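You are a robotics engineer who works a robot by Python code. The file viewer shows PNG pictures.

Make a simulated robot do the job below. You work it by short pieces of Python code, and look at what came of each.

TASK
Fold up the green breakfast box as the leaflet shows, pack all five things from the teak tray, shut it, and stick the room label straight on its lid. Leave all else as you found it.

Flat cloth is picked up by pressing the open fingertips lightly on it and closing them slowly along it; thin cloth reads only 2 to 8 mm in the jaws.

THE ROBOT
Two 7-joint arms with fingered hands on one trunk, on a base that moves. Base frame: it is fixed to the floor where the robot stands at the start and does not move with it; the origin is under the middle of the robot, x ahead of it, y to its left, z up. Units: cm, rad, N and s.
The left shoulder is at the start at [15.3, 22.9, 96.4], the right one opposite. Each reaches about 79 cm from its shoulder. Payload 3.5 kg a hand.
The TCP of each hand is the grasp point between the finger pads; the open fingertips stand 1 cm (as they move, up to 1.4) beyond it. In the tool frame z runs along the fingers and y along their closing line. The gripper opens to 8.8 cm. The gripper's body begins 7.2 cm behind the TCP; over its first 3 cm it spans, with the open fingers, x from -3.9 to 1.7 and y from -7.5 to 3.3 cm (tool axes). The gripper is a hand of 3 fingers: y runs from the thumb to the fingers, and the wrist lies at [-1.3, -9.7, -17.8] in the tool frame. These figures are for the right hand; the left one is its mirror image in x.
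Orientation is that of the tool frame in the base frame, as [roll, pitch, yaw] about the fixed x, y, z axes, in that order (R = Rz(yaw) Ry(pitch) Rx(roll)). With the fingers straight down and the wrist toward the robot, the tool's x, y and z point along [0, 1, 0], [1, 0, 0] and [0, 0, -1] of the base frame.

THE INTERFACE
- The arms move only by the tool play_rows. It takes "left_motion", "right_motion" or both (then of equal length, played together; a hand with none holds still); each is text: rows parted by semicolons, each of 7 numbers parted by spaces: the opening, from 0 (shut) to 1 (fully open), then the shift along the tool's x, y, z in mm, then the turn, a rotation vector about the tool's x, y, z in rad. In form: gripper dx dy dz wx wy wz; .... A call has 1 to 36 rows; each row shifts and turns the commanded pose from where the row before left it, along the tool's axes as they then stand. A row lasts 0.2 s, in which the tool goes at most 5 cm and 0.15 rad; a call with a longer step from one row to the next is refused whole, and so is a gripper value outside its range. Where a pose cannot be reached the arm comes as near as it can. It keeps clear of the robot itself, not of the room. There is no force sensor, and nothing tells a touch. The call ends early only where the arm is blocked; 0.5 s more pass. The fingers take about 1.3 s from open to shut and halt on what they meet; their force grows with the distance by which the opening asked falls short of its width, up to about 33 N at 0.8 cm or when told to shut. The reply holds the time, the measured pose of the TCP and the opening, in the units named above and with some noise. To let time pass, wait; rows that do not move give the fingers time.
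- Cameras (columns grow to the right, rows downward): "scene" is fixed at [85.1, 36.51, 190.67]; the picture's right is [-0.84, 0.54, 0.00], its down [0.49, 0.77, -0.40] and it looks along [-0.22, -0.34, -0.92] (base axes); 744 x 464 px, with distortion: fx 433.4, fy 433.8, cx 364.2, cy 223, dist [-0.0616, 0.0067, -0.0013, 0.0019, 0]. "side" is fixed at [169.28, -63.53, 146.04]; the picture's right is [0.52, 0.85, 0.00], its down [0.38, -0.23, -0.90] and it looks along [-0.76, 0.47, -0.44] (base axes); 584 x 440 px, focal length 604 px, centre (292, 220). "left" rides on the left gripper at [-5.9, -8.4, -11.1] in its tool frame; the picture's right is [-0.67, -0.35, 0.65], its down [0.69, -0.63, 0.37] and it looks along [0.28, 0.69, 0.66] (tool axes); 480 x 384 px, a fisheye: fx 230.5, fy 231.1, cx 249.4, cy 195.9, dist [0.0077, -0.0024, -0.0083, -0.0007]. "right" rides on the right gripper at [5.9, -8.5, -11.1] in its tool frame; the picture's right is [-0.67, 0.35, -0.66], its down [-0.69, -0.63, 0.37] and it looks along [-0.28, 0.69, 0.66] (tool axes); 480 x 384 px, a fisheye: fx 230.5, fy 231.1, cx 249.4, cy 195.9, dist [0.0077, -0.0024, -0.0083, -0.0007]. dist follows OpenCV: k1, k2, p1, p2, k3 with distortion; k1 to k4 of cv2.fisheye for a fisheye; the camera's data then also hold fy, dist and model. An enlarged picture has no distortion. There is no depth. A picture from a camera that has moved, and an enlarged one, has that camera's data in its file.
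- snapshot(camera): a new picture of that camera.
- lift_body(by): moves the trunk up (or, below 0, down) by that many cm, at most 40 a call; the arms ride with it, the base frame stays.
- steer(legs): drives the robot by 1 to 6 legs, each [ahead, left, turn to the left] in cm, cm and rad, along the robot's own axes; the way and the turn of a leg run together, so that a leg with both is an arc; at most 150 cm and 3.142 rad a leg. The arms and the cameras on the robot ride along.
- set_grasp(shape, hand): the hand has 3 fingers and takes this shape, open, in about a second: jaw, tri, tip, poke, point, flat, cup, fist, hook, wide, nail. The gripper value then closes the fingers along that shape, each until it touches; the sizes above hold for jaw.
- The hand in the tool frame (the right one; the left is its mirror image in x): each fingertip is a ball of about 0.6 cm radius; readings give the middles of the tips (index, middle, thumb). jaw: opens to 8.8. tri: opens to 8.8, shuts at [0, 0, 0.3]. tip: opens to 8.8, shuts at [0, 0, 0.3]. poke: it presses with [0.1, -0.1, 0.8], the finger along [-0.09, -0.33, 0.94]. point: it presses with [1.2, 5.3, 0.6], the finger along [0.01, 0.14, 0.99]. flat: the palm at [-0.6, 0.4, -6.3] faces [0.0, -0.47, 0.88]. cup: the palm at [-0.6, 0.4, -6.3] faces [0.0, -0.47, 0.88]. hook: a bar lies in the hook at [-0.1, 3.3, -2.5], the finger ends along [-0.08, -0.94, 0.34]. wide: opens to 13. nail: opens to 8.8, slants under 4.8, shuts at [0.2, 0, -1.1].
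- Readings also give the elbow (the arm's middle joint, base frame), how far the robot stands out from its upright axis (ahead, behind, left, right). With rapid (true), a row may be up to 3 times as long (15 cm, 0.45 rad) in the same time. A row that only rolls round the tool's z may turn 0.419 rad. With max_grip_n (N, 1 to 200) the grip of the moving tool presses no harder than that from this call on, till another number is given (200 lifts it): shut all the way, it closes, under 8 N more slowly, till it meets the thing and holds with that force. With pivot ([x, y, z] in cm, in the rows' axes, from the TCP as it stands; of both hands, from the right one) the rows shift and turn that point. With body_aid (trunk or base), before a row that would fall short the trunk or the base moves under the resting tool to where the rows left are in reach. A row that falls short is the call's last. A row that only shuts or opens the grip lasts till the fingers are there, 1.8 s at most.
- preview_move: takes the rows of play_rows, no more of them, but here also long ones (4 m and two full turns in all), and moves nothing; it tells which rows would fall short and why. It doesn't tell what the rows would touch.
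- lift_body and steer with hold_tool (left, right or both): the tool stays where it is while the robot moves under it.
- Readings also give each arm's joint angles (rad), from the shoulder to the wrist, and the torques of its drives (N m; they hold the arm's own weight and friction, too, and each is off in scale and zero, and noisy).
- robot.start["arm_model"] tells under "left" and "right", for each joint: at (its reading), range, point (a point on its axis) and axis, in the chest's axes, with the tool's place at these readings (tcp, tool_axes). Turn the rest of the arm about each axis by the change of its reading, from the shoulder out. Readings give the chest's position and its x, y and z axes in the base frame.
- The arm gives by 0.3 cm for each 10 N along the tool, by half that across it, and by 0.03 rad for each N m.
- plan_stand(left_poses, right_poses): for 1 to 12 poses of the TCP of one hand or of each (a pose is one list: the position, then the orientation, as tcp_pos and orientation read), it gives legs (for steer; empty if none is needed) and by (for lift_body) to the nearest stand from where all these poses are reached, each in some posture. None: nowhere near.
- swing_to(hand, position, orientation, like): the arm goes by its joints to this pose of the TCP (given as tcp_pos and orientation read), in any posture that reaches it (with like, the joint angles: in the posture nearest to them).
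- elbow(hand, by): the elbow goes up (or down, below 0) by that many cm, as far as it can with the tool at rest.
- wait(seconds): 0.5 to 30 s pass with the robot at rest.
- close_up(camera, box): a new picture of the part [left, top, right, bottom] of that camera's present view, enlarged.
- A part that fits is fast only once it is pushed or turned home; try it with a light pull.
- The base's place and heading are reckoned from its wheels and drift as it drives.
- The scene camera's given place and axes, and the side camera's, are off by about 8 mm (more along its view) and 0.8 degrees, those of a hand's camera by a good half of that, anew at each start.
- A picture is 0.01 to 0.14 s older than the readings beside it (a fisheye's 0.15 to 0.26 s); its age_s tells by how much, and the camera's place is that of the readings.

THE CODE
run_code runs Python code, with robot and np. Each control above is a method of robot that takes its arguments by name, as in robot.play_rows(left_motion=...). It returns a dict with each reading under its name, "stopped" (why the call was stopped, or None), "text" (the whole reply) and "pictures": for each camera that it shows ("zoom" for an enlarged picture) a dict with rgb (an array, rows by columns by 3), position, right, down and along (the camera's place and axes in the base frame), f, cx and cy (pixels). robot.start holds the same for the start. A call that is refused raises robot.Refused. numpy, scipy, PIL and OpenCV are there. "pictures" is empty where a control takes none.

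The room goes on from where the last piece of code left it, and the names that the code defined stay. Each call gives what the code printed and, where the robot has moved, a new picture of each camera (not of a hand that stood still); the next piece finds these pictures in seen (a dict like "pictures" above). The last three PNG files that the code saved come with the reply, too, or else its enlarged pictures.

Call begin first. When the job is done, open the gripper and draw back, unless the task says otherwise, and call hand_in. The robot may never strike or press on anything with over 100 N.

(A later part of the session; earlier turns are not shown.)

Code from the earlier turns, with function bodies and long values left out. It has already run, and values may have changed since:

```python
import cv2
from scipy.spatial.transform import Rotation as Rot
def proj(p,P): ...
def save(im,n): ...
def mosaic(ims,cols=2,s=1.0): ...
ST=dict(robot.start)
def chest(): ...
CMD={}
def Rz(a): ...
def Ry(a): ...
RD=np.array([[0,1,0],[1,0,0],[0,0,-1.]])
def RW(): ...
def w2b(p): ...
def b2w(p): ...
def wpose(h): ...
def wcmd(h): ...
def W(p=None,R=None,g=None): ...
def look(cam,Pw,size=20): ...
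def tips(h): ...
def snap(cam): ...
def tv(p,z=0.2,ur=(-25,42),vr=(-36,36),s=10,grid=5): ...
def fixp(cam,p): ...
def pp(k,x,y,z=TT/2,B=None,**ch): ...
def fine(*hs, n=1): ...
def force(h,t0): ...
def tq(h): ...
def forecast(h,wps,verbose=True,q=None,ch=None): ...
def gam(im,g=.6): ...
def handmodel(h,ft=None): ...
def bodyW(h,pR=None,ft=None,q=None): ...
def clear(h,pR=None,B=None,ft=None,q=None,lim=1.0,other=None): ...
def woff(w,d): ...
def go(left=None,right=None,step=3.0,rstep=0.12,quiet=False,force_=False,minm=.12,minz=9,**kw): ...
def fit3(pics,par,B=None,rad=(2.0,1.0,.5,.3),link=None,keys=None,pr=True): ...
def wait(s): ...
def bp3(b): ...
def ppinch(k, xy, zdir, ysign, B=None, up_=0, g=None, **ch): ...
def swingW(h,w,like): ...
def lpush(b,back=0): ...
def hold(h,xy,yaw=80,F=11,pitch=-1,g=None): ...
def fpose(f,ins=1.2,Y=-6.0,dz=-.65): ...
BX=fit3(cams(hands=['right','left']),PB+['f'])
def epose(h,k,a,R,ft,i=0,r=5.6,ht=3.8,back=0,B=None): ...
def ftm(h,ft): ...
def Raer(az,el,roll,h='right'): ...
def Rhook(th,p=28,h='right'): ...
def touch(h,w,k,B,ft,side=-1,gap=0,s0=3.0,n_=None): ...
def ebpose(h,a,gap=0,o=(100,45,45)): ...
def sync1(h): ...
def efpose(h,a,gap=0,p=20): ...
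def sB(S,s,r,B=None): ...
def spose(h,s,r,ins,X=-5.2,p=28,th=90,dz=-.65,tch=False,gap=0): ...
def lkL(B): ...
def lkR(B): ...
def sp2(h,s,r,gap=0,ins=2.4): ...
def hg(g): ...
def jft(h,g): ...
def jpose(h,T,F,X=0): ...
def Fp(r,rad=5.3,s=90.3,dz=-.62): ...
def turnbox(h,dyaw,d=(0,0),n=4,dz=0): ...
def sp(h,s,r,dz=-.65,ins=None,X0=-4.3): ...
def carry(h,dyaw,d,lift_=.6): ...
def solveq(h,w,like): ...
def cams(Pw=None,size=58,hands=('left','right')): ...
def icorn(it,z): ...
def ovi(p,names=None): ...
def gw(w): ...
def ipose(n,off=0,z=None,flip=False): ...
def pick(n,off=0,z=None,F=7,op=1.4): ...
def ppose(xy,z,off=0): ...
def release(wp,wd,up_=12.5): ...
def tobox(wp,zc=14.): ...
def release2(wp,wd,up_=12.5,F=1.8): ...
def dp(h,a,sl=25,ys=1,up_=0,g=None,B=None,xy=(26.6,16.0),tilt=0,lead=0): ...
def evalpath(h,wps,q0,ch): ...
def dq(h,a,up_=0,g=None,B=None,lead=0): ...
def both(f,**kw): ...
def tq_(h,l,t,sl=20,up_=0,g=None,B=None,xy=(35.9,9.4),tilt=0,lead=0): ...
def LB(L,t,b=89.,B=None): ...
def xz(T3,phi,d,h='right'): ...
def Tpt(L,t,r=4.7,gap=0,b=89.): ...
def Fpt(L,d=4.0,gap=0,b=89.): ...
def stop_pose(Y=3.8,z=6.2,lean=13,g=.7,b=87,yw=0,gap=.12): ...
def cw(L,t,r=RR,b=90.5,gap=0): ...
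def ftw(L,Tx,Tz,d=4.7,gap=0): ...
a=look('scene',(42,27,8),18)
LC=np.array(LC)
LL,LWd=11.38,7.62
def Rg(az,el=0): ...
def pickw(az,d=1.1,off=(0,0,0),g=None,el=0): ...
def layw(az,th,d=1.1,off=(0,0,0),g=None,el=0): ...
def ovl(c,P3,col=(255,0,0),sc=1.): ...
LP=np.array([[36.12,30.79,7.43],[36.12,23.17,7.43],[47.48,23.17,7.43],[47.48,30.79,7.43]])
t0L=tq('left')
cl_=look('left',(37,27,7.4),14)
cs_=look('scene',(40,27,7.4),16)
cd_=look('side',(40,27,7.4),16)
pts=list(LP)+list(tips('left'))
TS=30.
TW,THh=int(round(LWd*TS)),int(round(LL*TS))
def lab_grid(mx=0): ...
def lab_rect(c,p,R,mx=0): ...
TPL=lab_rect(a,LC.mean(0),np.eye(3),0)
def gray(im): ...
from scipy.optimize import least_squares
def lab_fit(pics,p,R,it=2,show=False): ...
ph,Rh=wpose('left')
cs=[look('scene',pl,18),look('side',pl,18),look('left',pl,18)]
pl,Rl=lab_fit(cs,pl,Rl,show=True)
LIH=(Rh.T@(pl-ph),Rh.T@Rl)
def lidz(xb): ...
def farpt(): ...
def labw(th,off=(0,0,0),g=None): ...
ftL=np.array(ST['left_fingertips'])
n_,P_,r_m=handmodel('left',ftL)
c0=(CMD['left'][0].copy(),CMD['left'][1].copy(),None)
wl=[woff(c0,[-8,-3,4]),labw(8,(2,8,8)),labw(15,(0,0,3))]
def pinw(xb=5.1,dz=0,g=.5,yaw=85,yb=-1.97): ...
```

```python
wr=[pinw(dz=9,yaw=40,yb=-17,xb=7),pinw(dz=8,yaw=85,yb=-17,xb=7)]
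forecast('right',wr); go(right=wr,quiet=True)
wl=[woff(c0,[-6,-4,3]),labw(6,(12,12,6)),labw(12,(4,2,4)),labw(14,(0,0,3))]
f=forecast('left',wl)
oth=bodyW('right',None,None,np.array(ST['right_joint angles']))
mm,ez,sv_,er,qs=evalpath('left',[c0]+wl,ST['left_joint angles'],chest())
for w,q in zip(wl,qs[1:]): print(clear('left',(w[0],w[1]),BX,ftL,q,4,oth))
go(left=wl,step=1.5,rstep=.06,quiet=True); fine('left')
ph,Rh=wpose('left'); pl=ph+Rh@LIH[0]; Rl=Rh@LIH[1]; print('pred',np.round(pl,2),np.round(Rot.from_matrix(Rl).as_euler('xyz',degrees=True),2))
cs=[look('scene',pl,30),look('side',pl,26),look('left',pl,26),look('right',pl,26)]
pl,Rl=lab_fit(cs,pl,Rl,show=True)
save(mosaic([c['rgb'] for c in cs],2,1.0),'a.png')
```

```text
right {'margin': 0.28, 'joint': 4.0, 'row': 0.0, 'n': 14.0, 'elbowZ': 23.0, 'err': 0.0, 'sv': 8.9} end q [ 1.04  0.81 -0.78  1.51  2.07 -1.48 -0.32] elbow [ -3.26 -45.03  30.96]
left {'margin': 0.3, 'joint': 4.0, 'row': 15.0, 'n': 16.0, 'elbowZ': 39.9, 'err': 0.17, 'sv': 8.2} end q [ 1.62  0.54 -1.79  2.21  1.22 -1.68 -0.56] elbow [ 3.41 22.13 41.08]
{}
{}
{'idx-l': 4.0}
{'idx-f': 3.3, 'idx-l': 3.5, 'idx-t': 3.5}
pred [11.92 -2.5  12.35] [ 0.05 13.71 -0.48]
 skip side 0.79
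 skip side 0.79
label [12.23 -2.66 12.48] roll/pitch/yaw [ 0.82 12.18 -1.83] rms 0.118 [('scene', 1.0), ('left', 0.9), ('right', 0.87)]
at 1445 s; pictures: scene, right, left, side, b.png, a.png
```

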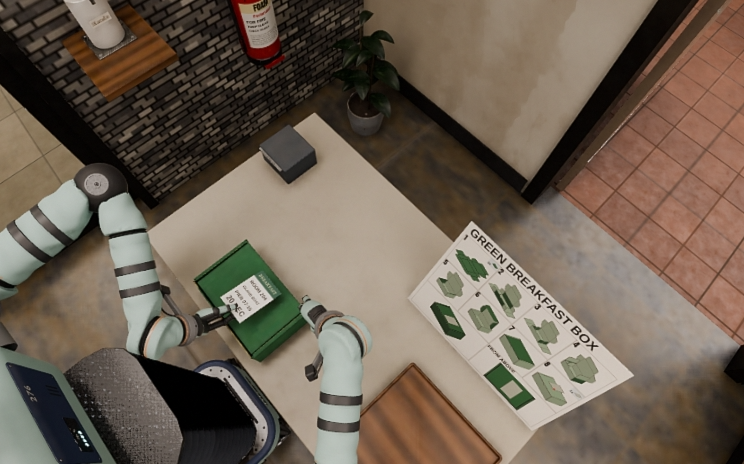

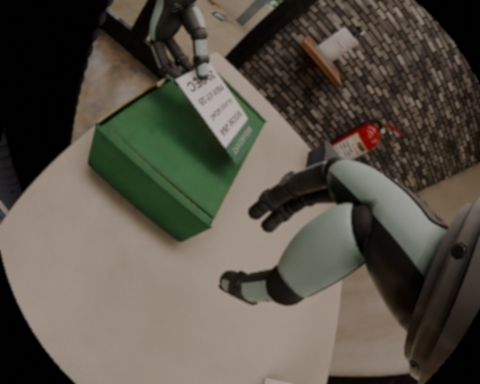

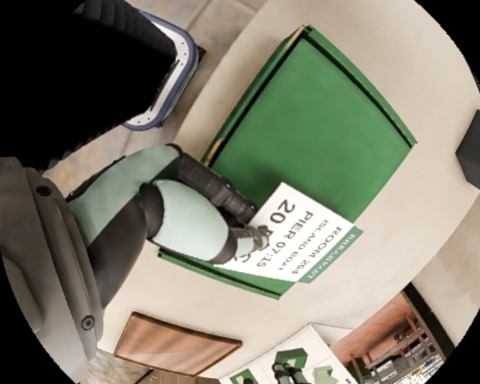

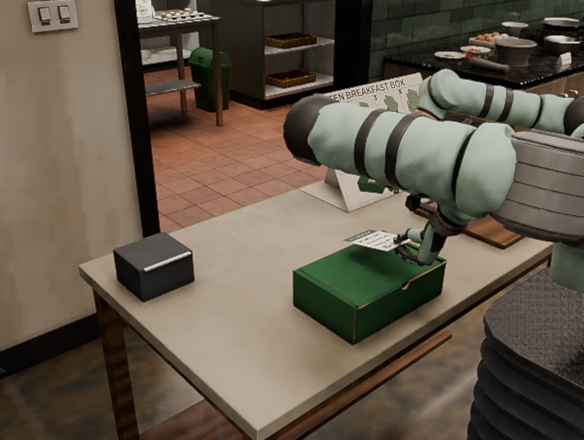

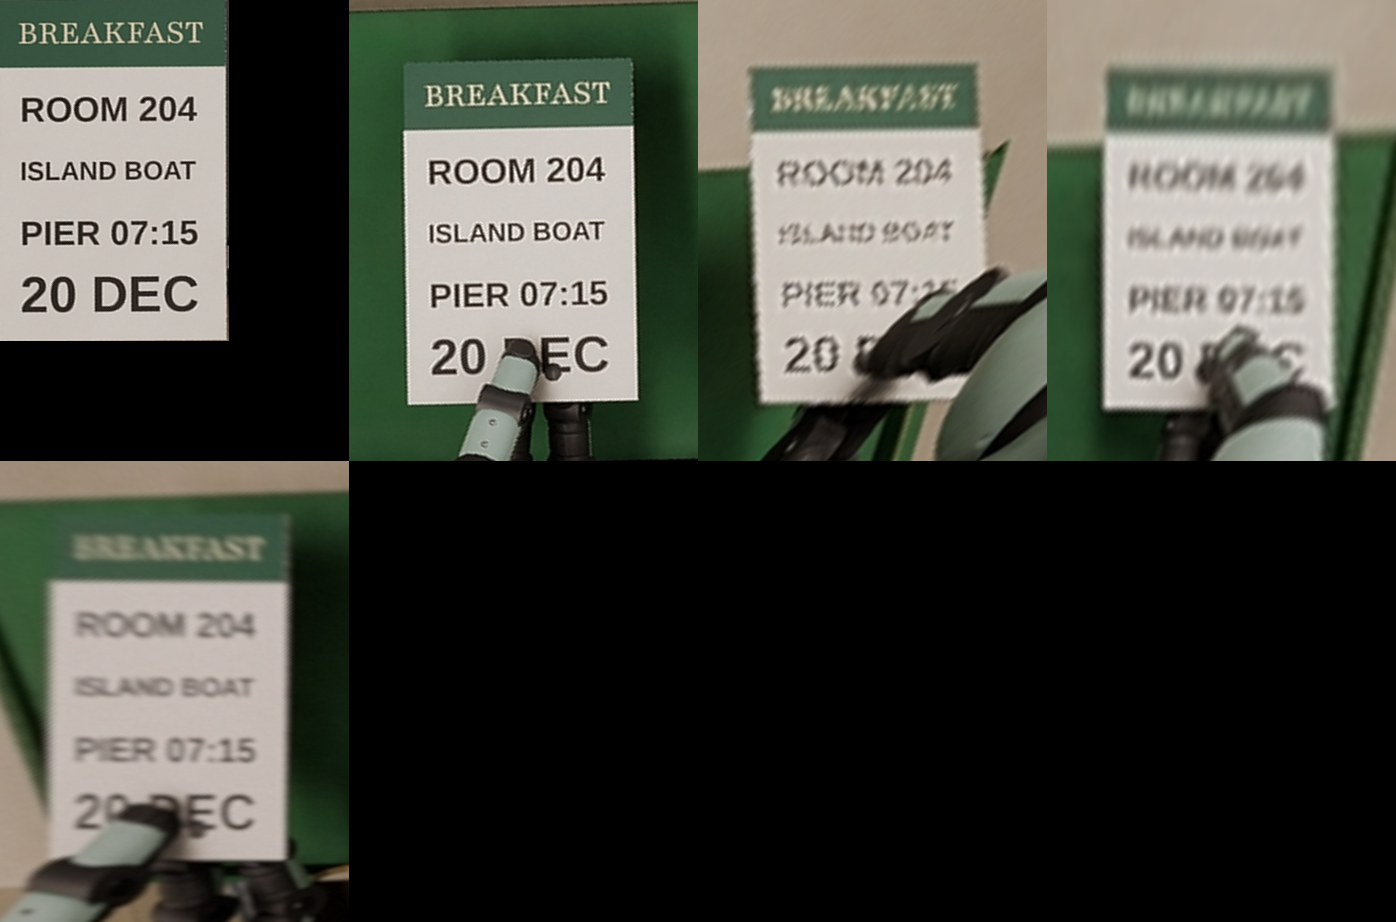

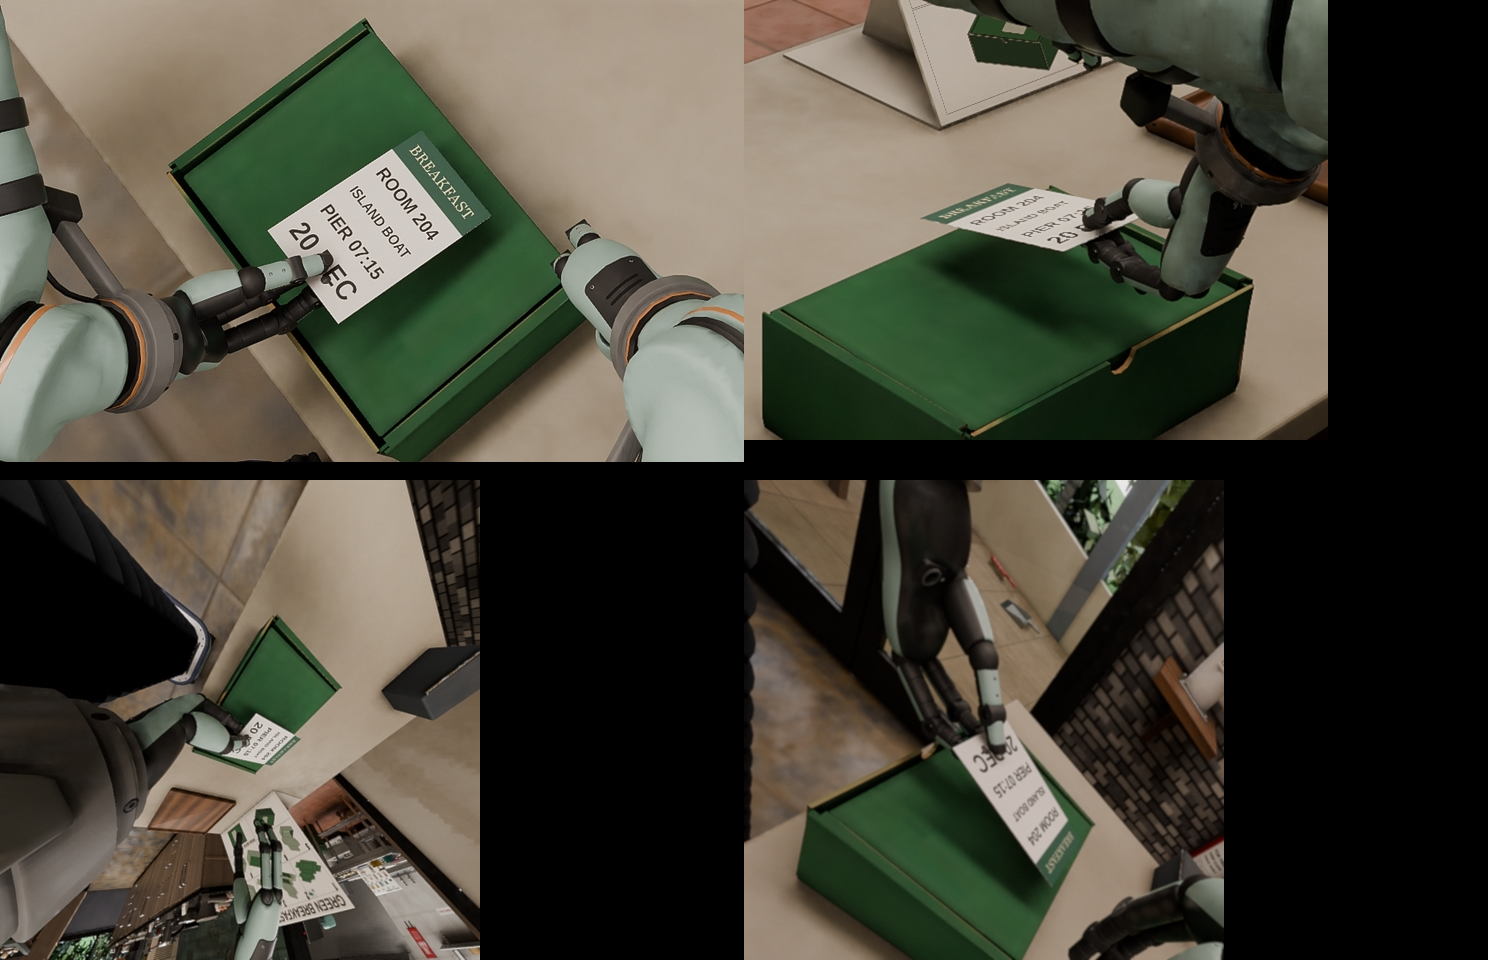

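```python
def lab_fit(pics,p,R,it=3,show=False,crop=110,thr=.75):
    mx=60; Lp=np.array([[x,y,0] for x in(-1.5,1.5,5) for y in(-3,0,3)]); 
    for _ in range(it):
        obs=[]; ims=[]
        for c in pics:
            im=lab_rect(c,p,R,mx); ims.append(im); g=gray(im); t=gray(TPL)[6:THh-crop,6:TW-6]
            r=cv2.matchTemplate(g,t,cv2.TM_CCOEFF_NORMED); _,s,_,loc=cv2.minMaxLoc(r)
            Hh=np.float32([[1,0,loc[0]],[0,1,loc[1]]])
            try:
                cc,Hh=cv2.findTransformECC(cv2.GaussianBlur(t,(0,0),3),cv2.GaussianBlur(g,(0,0),3),Hh,cv2.MOTION_AFFINE,(3,60,1e-5),None,1)
                cc,Hh=cv2.findTransformECC(t,g,Hh,cv2.MOTION_AFFINE,(3,60,1e-6),None,1)
            except cv2.error: cc=0
            if cc<thr: continue
            tu=np.c_[(LWd/2-Lp[:,1])/LWd*TW-.5-6,(LL/2-Lp[:,0])/LL*THh-.5-6]; iu=np.c_[tu,np.ones(len(tu))]@Hh.T-mx
            Q=np.c_[LL/2-(iu[:,1]+.5)/THh*LL,LWd/2-(iu[:,0]+.5)/TW*LWd,0*iu[:,0]]
            obs.append((c,proj(c,w2b(p+Q@R.T)),cc))
        def res(x):
            P=w2b(p+x[:3]+Lp@(Rot.from_rotvec(x[3:]).as_matrix()@R).T)
            return np.concatenate([((proj(c,P)-uv)*np.linalg.norm(P.mean(0)-c['position'])/c['f']).ravel() for c,uv,_ in obs]+[x*[.01,.01,.03,.3,.3,.01]])
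        s=least_squares(res,np.zeros(6)); p=p+s.x[:3]; R=Rot.from_rotvec(s.x[3:]).as_matrix()@R
    print('label',np.round(p,2),'roll/pitch/yaw',np.round(Rot.from_matrix(R).as_euler('xyz',degrees=True),2),'rms %.3f'%np.sqrt(np.mean(s.fun**2)),[(o[0].get('cam'),round(o[2],2)) for o in obs],'far',np.round(p+R@[LL/2,0,0],2))
    if show: save(mosaic([TPL]+ims,5,1.),'b.png')
    return p,R
cs2=[look('scene',pl,17),look('side',pl,14)]
pl,Rl=lab_fit(cs2,pl,Rl,show=True)
cb=[look('scene',(11.8,-.6,6),34),look('side',(11.8,-.6,4),27)]
Bf=fit3(cb,['x','y','yaw','l'],dict(BX))
print('target far',farpt(),BX['yaw'])
save(tv(cb[0],7.9,(0,24),(-16,15),28,2),'a.png')
```

```text
label [12.18 -2.65 12.49] roll/pitch/yaw [ 1.21 12.7  -0.87] rms 0.018 [('scene', 1.0), ('side', 0.96)] far [17.73 -2.74 11.24]
x=11.79 y=-0.57 yaw=-0.5(0.1) l=90.9(33.3) | n [92, 87] med 0.028
target far [17.46 -2.59  7.92] -0.62
at 1445 s; pictures: b.png, a.png
```

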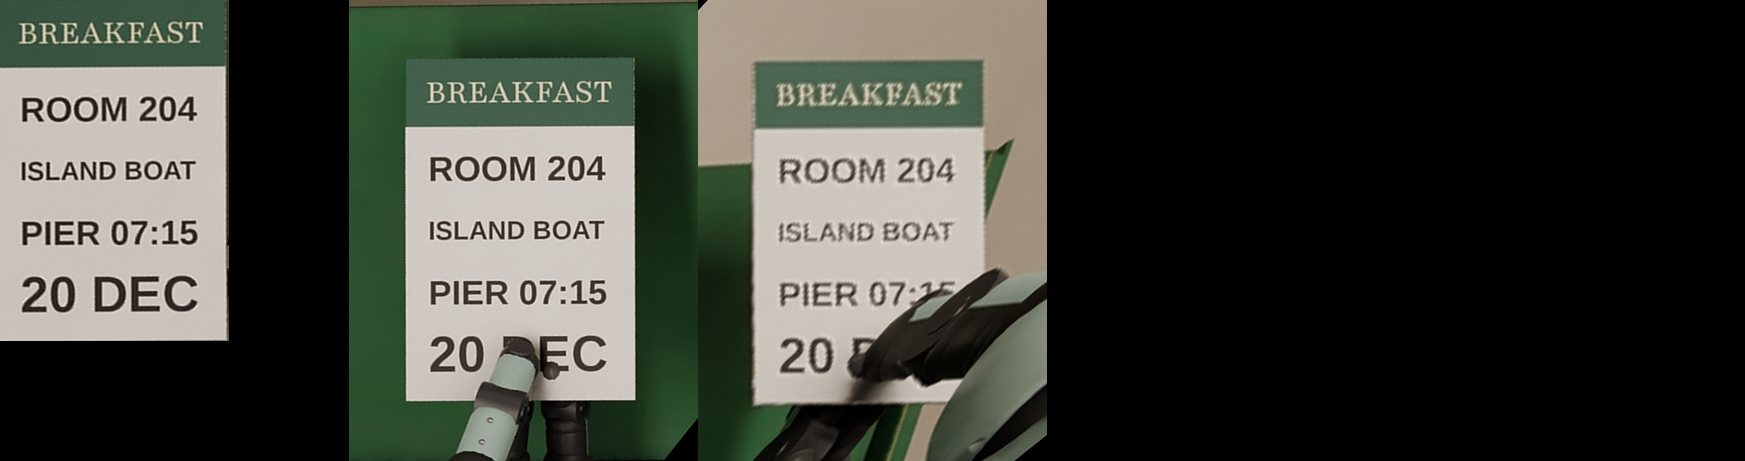

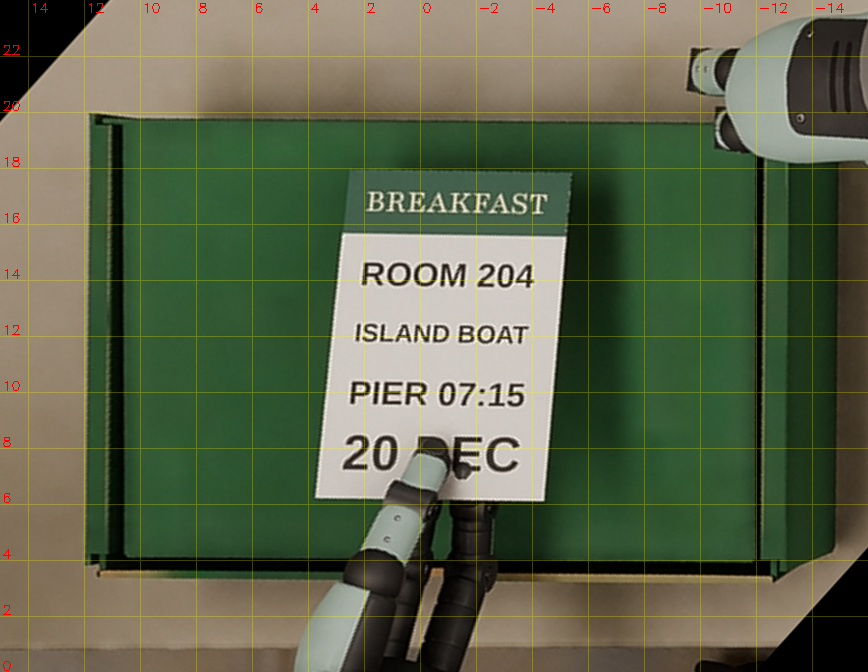

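```python
BX.update(x=11.83,y=-0.57,yaw=-0.55)
def relih(p,R):
    global LIH
    ph,Rh=wcmd('left'); LIH=(Rh.T@(p-ph),Rh.T@R)
relih(pl,Rl)
go(left=labw(14,(0,0,.6)),step=.5,rstep=.03,quiet=True); wait(1)
def labnow(show=False):
    ph,Rh=wcmd('left'); p=ph+Rh@LIH[0]; R=Rh@LIH[1]
    return lab_fit([look('scene',p,17),look('side',p,14)],p,R,show=show)
pl,Rl=labnow(True); print('target far',farpt()); print(np.round(tips('left'),2))
cs=[look('scene',pl,24),look('side',pl,18),look('left',pl,14),look('right',pl,18)]
save(mosaic([c['rgb'] for c in cs],2,1.0),'a.png')
```

```text
label [11.95 -2.56  9.95] roll/pitch/yaw [ 2.01 13.42  0.05] rms 0.007 [('scene', 1.0), ('side', 0.96)] far [17.49 -2.56  8.63]
target far [17.5  -2.59  7.92]
[[ 7.52 -1.84 10.41]
 [ 7.31 -3.22 10.56]
 [ 7.7  -2.3  11.25]]
at 1447 s; pictures: scene, left, side, b.png, a.png
```

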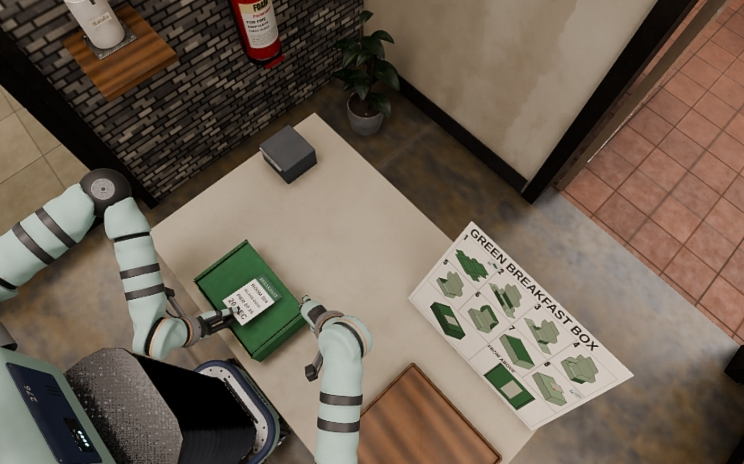

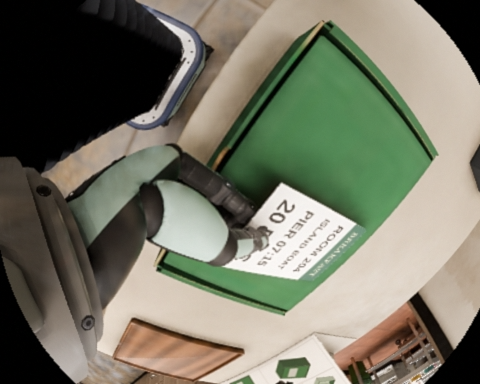

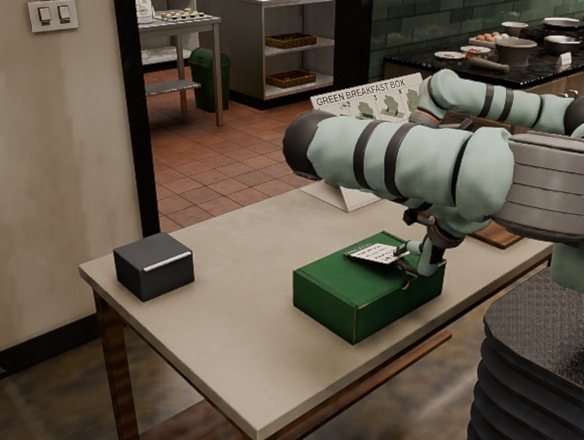

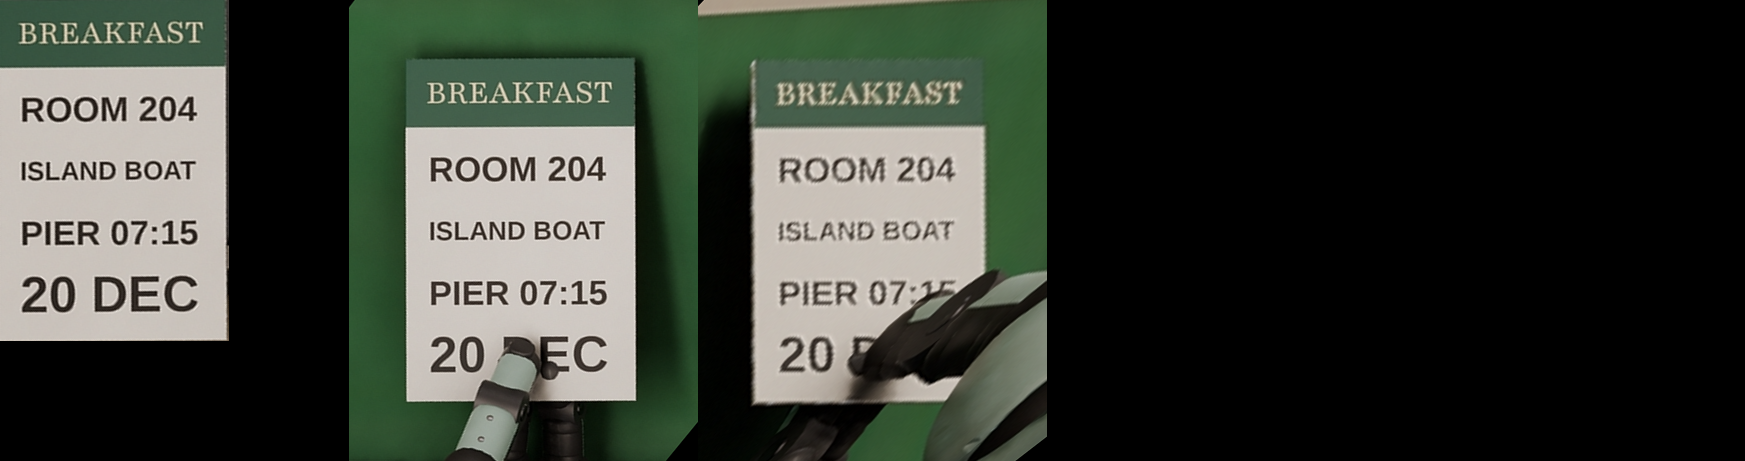

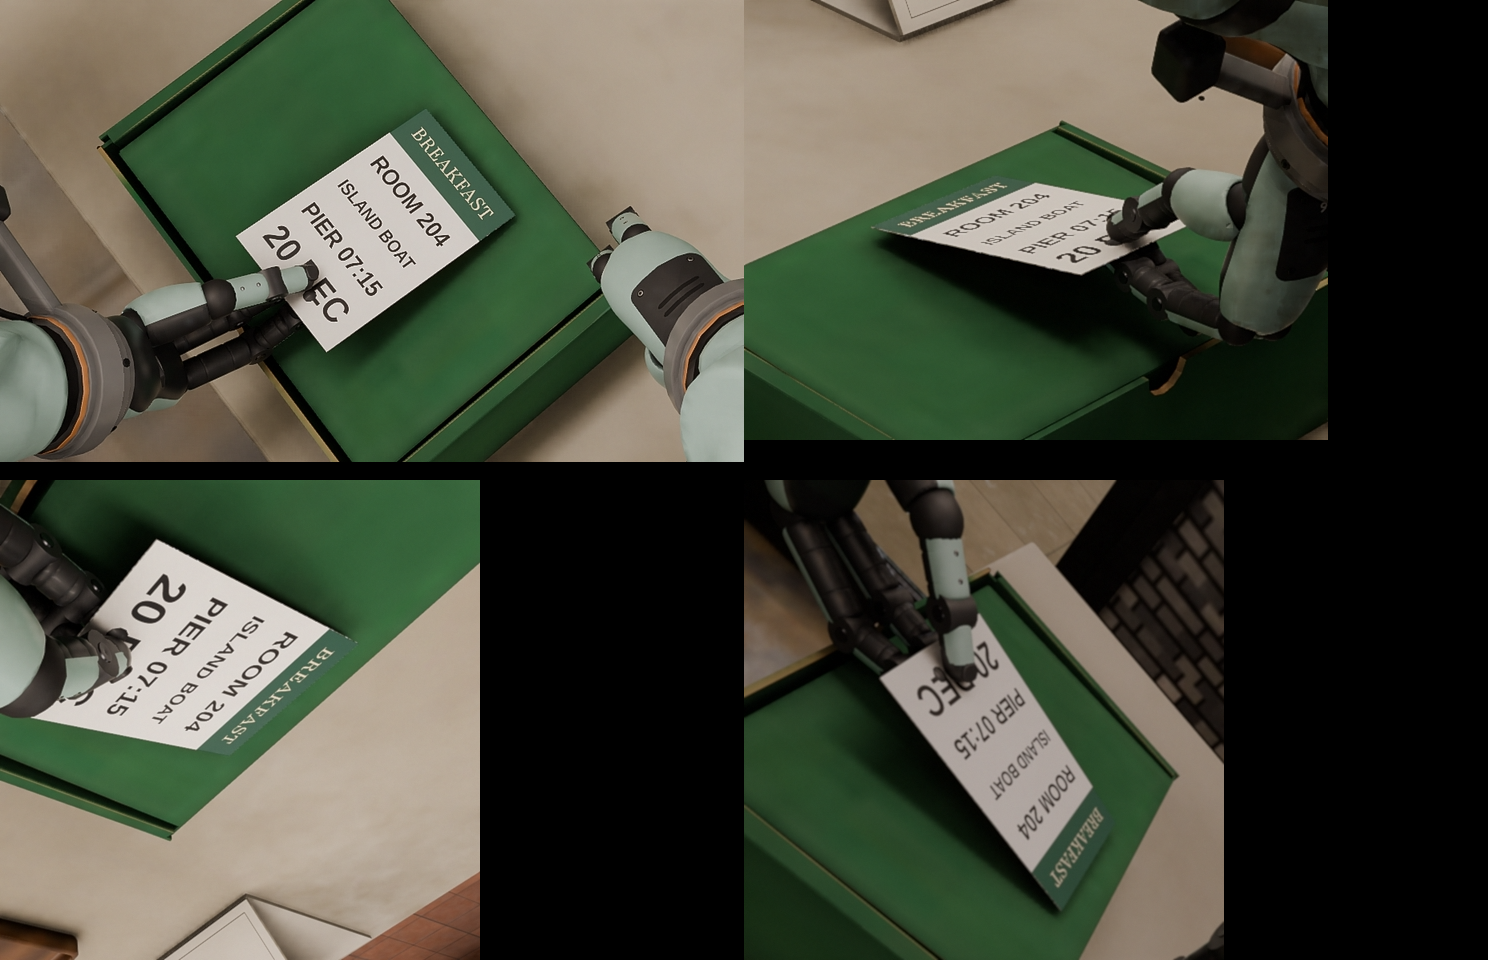

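```python
relih(pl,Rl)
go(left=labw(14,(0,0,.3)),step=.3,rstep=.02,quiet=True); wait(.6)
pl,Rl=labnow()
relih(pl,Rl)
go(left=labw(14,(0,0,-.05)),step=.2,rstep=.02,quiet=True); wait(1)
pl,Rl=labnow(True); print('target far',farpt()); print(np.round(tips('left'),2),clear('left',None,BX,None,None,1.5))
cs=[look('scene',pl,24),look('side',pl,18),look('left',pl,14),look('right',pl,18)]
save(mosaic([c['rgb'] for c in cs],2,1.0),'a.png')
```

```text
label [11.96 -2.58  9.5 ] roll/pitch/yaw [-0.89 14.42 -0.97] rms 0.006 [('scene', 1.0), ('side', 0.97)] far [17.47 -2.67  8.08]
label [12.06 -2.5   9.33] roll/pitch/yaw [-0.12 13.55 -0.45] rms 0.009 [('scene', 1.0), ('side', 0.97)] far [17.59 -2.54  8.  ]
target far [17.5  -2.59  7.92]
[[ 7.5  -1.7   9.9 ]
 [ 7.26 -2.98  9.82]
 [ 7.68 -2.14 10.75]] {'idx-f': 0.5, 'mid-f': 0.8, 'idx-l': 0.5, 'mid-l': 1.1, 'idx-t': 0.5, 'mid-t': 1.1}
at 1450 s; pictures: scene, left, side, b.png, a.png
```

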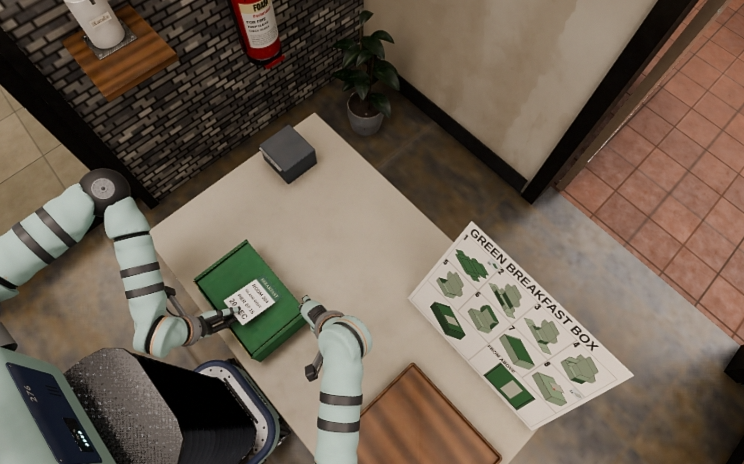

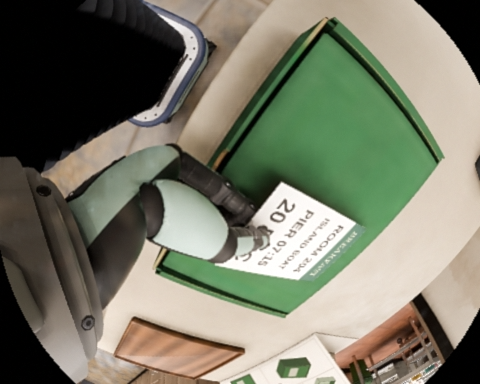

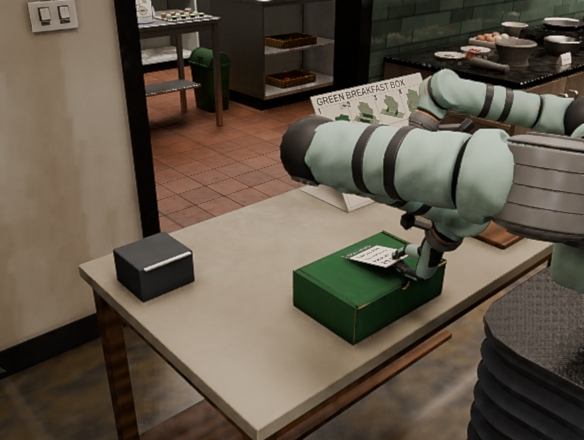

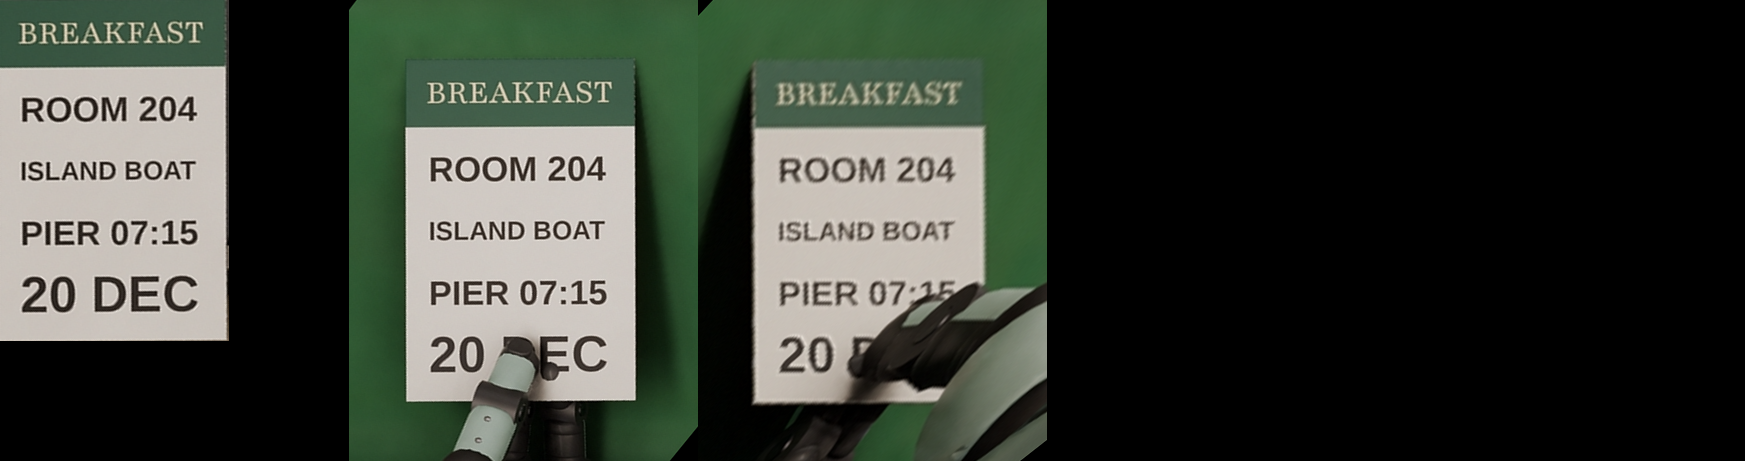

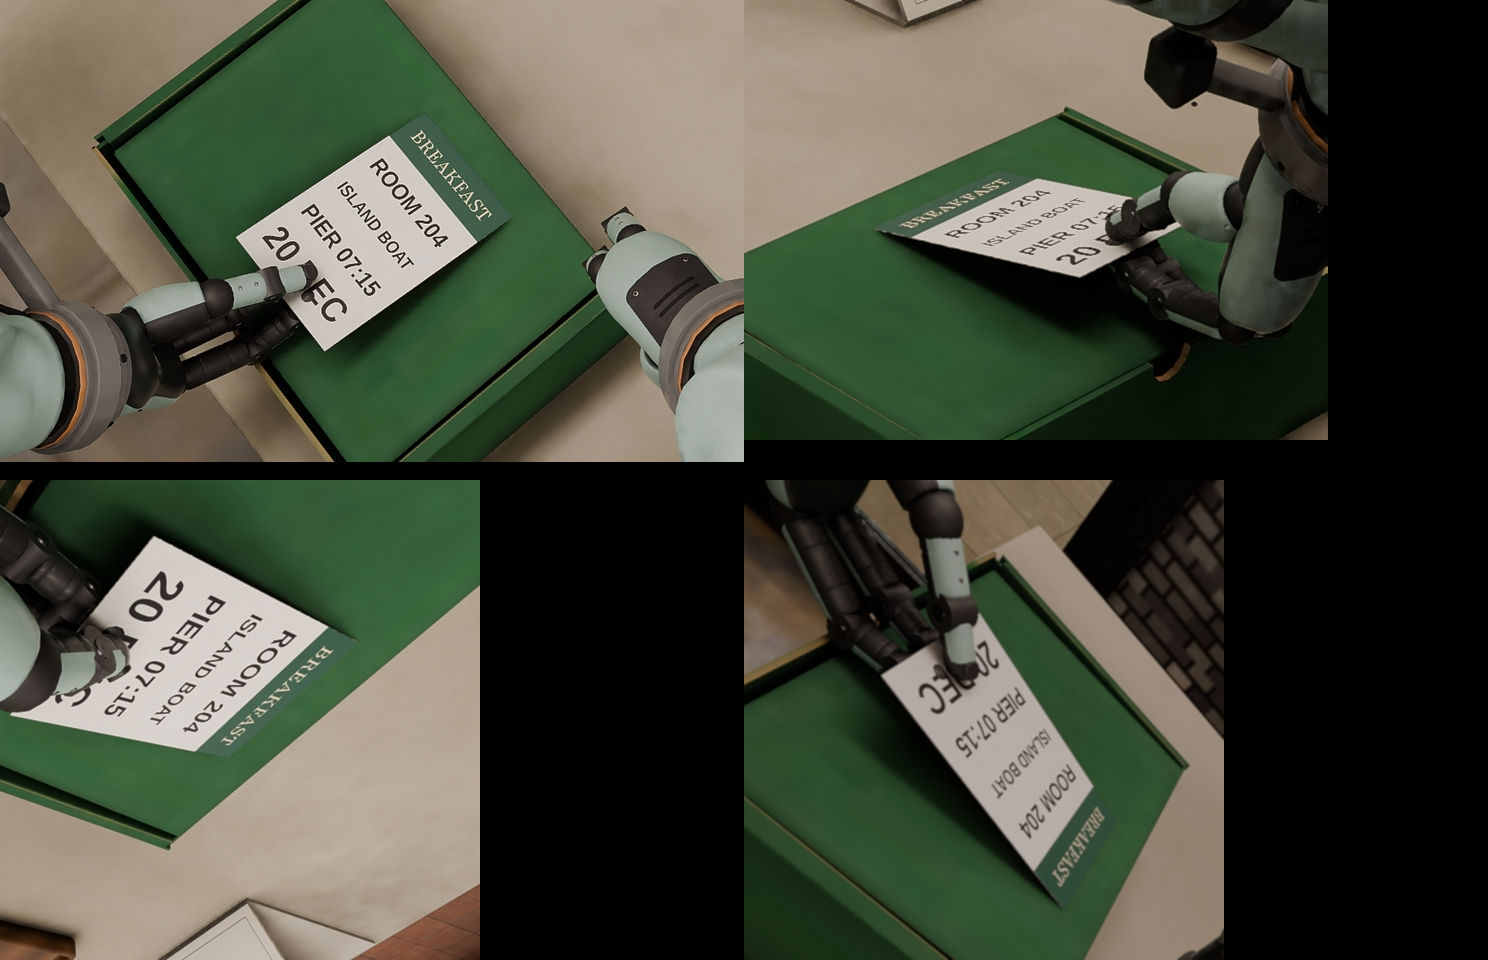

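```python
cb2=[look('scene',(11.8,-.6,6),34),look('side',(11.8,-.6,4),27)]
save(mosaic([gam(x['rgb']) for x in (cb[0],cb[1],cb2[0],cb2[1])],2,1.3),'a.png')
s1=look('side',(8,9,7.5),9); s2=look('side',(14,-11,7.5),9)
save(mosaic([gam(s1['rgb']),gam(s2['rgb'])],2,1.5),'b.png')
Bf=fit3(cb2+[fixp('left',snap('left')),fixp('right',snap('right'))],['x','y','yaw','l','b'],dict(BX))
```

```text
x=11.77 y=-0.57 yaw=-0.5(0.1) l=90.9(33.3) b=90.2(0.2) | n [95, 99, 98, 111] med 0.062
at 1450 s; pictures: a.png, b.png
```

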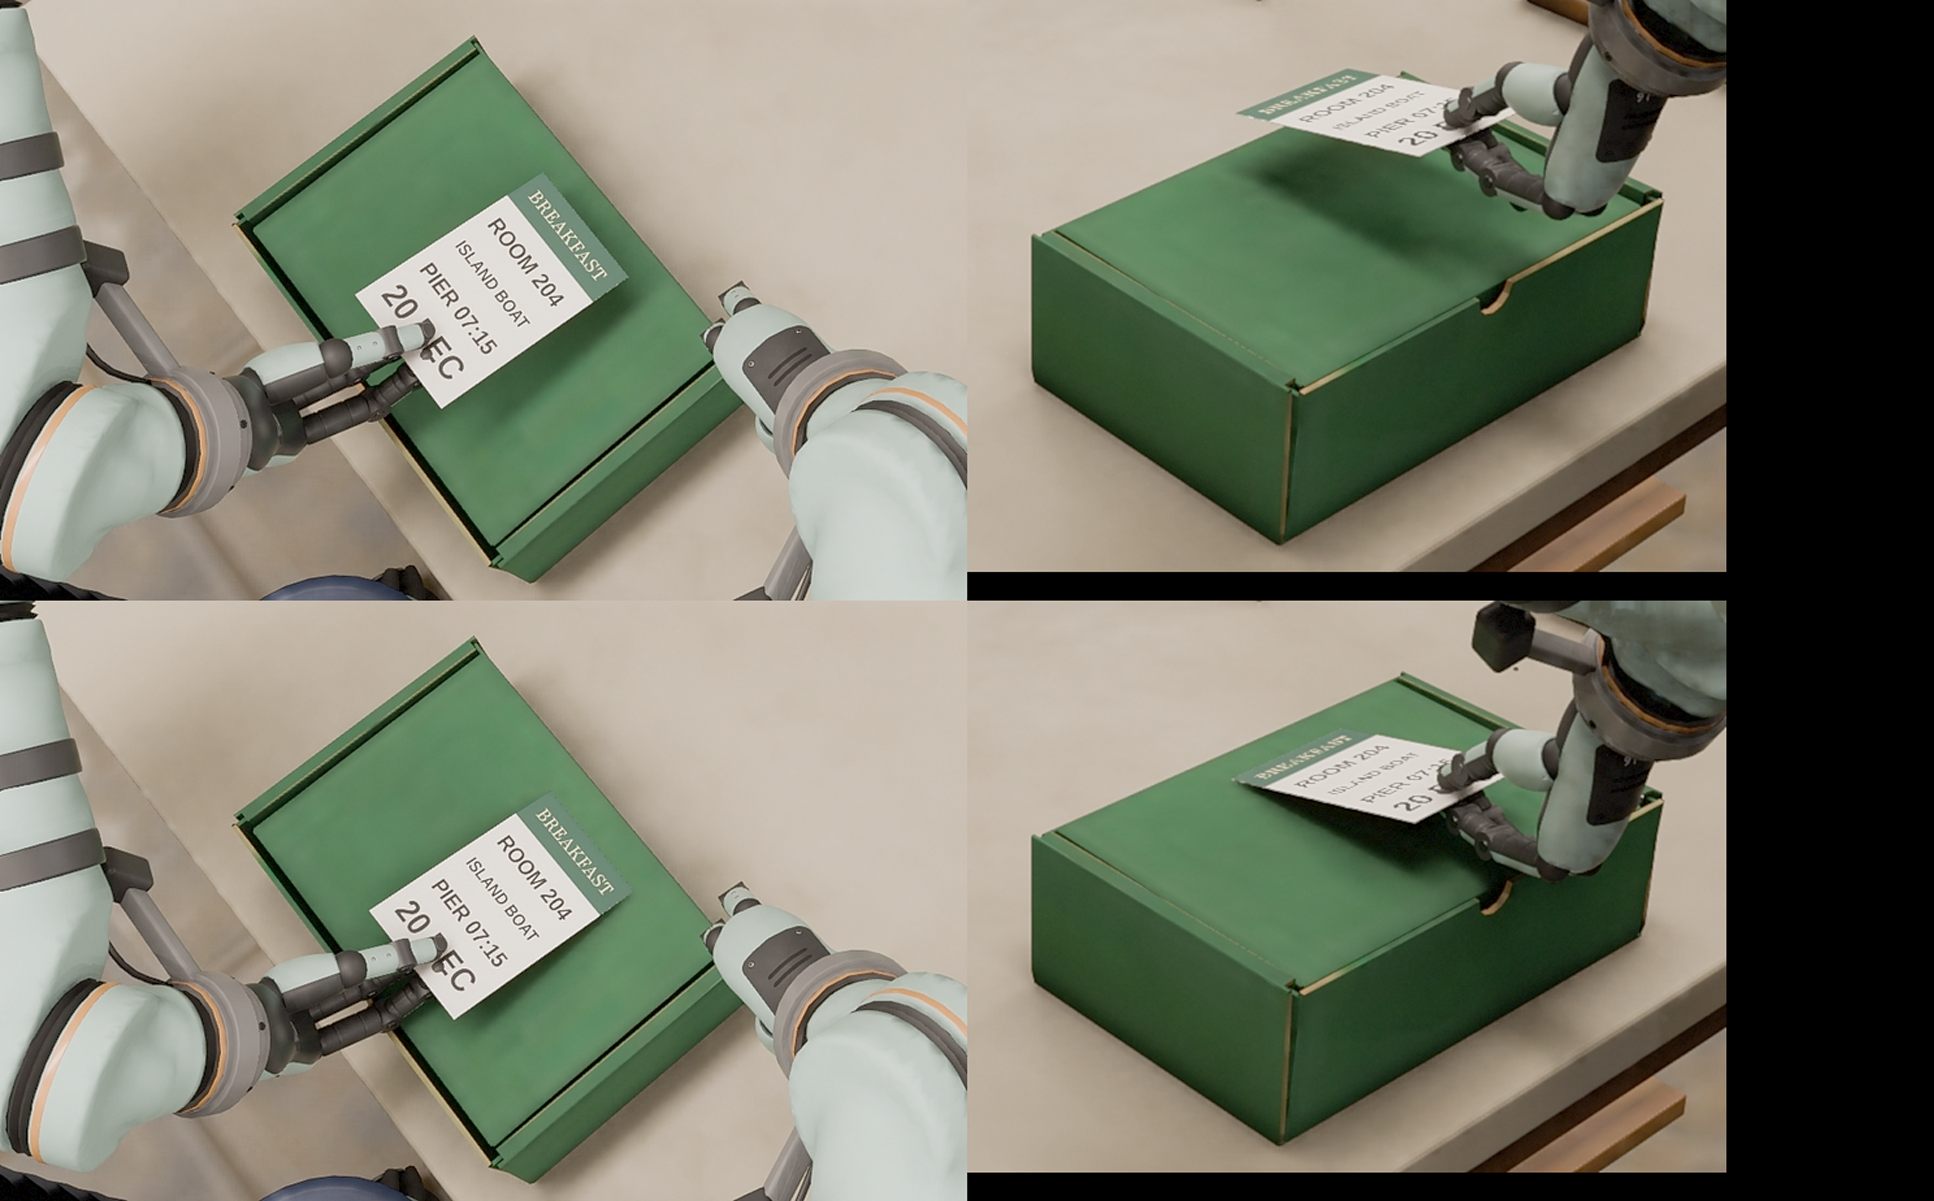

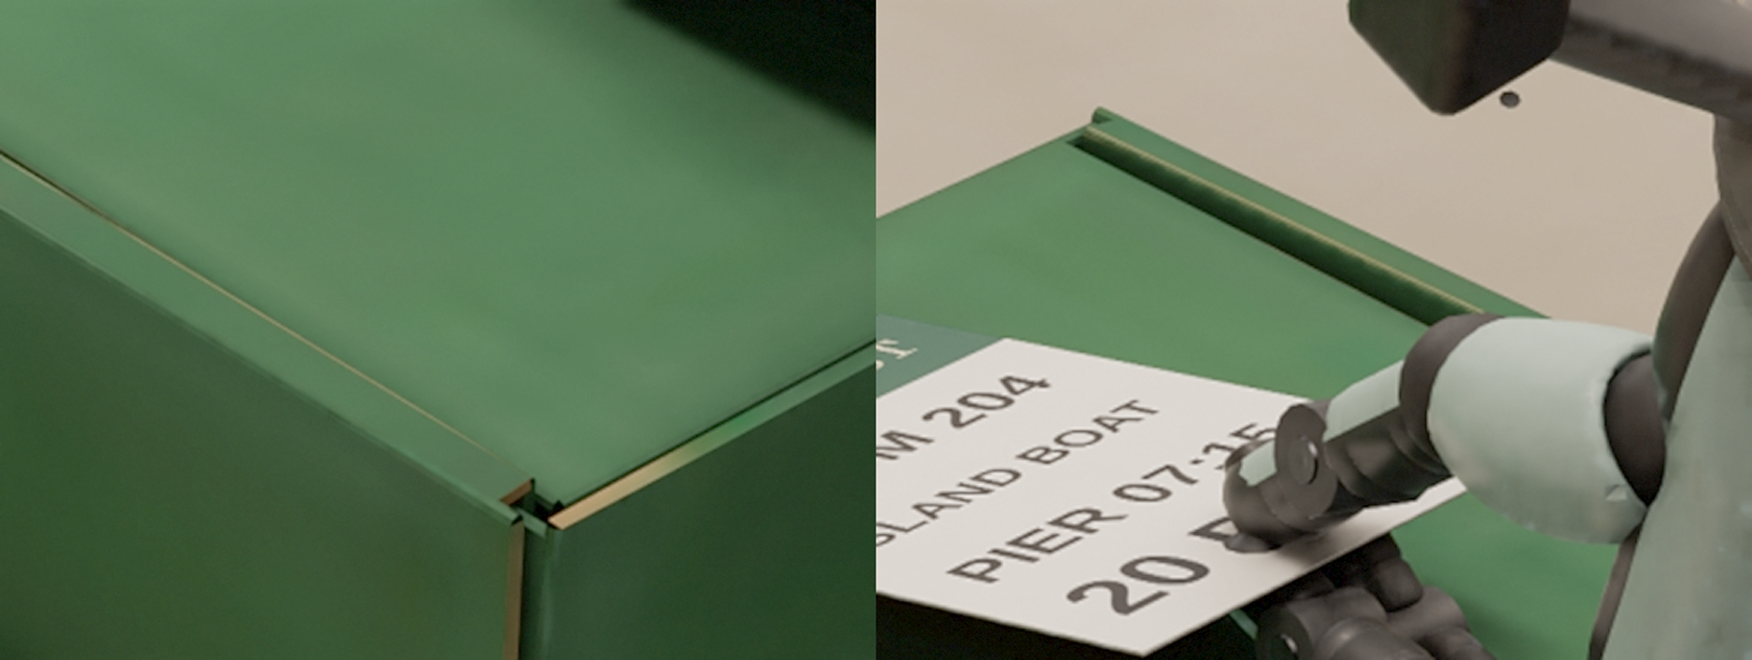

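```python
d0=np.clip(np.abs(cb[0]['rgb'].astype(int)-cb2[0]['rgb'])*5,0,255).astype(np.uint8); d1=np.clip(np.abs(cb[1]['rgb'].astype(int)-cb2[1]['rgb'])*5,0,255).astype(np.uint8)
save(mosaic([d0,d1],2,1.3),'a.png')
ftR=np.array(ST['right_fingertips']); print(ftR, ST['right_gripper_width'])
def pinw(xb=5.0,dz=0,g=.5,yaw=85,yb=-1.97):
    R_=Rz(BX['yaw']+yaw)@RD; P=np.array([BX['x'],BX['y'],lidz(xb)+.6+dz])+Rz(BX['yaw'])@[xb,yb,0]
    return W(P-R_@[.25,0,.3],R_,g)
wr=[pinw(dz=6,yb=-8,xb=6.5),pinw(dz=2.5)]
oth=bodyW('left',None,None,np.array(ST['left_joint angles']))
cr=(CMD['right'][0].copy(),CMD['right'][1].copy(),None)
mm,ez,sv_,er,qs=evalpath('right',[cr]+wr+[pinw()],ST['right_joint angles'],chest())
for w,q in zip(wr+[pinw()],qs[1:]): print(np.round(b2w(w[0])+ftR@(RW().T@w[1]).T,2).tolist(),clear('right',(w[0],w[1]),BX,ftR,q,5,oth))
```

```text
[[ 0.48  2.71  0.28]
 [-0.99  2.8   0.31]
 [-0.03 -2.85  0.11]] 4.31
[[18.29, -5.91, 14.56], [19.76, -5.97, 14.53], [18.26, -11.5, 14.73]] {}
[[16.84, 0.13, 11.03], [18.32, 0.08, 11.0], [16.81, -5.45, 11.2]] {'idx-b': 4.7, 'idxtip-b': 3.6, 'mid-b': 4.1, 'midtip-b': 2.7, 'thb-b': 4.8, 'thbtip-b': 3.7, 'idx-l': 3.9, 'idxtip-l': 2.5, 'mid-l': 3.9, 'midtip-l': 2.5, 'thb-l': 4.0, 'thbtip-l': 2.7}
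[[16.84, 0.13, 8.53], [18.32, 0.08, 8.5], [16.81, -5.45, 8.7]] {'idx-b': 2.8, 'idxtip-b': 2.2, 'mid-b': 1.8, 'midtip-b': 0.8, 'thb-b': 2.9, 'thbtip-b': 2.3, 'idx-l': 1.4, 'idxtip-l': 0.0, 'mid-l': 1.4, 'midtip-l': -0.0, 'thb-l': 1.5, 'thbtip-l': 0.2}
at 1450 s; pictures: a.png
```

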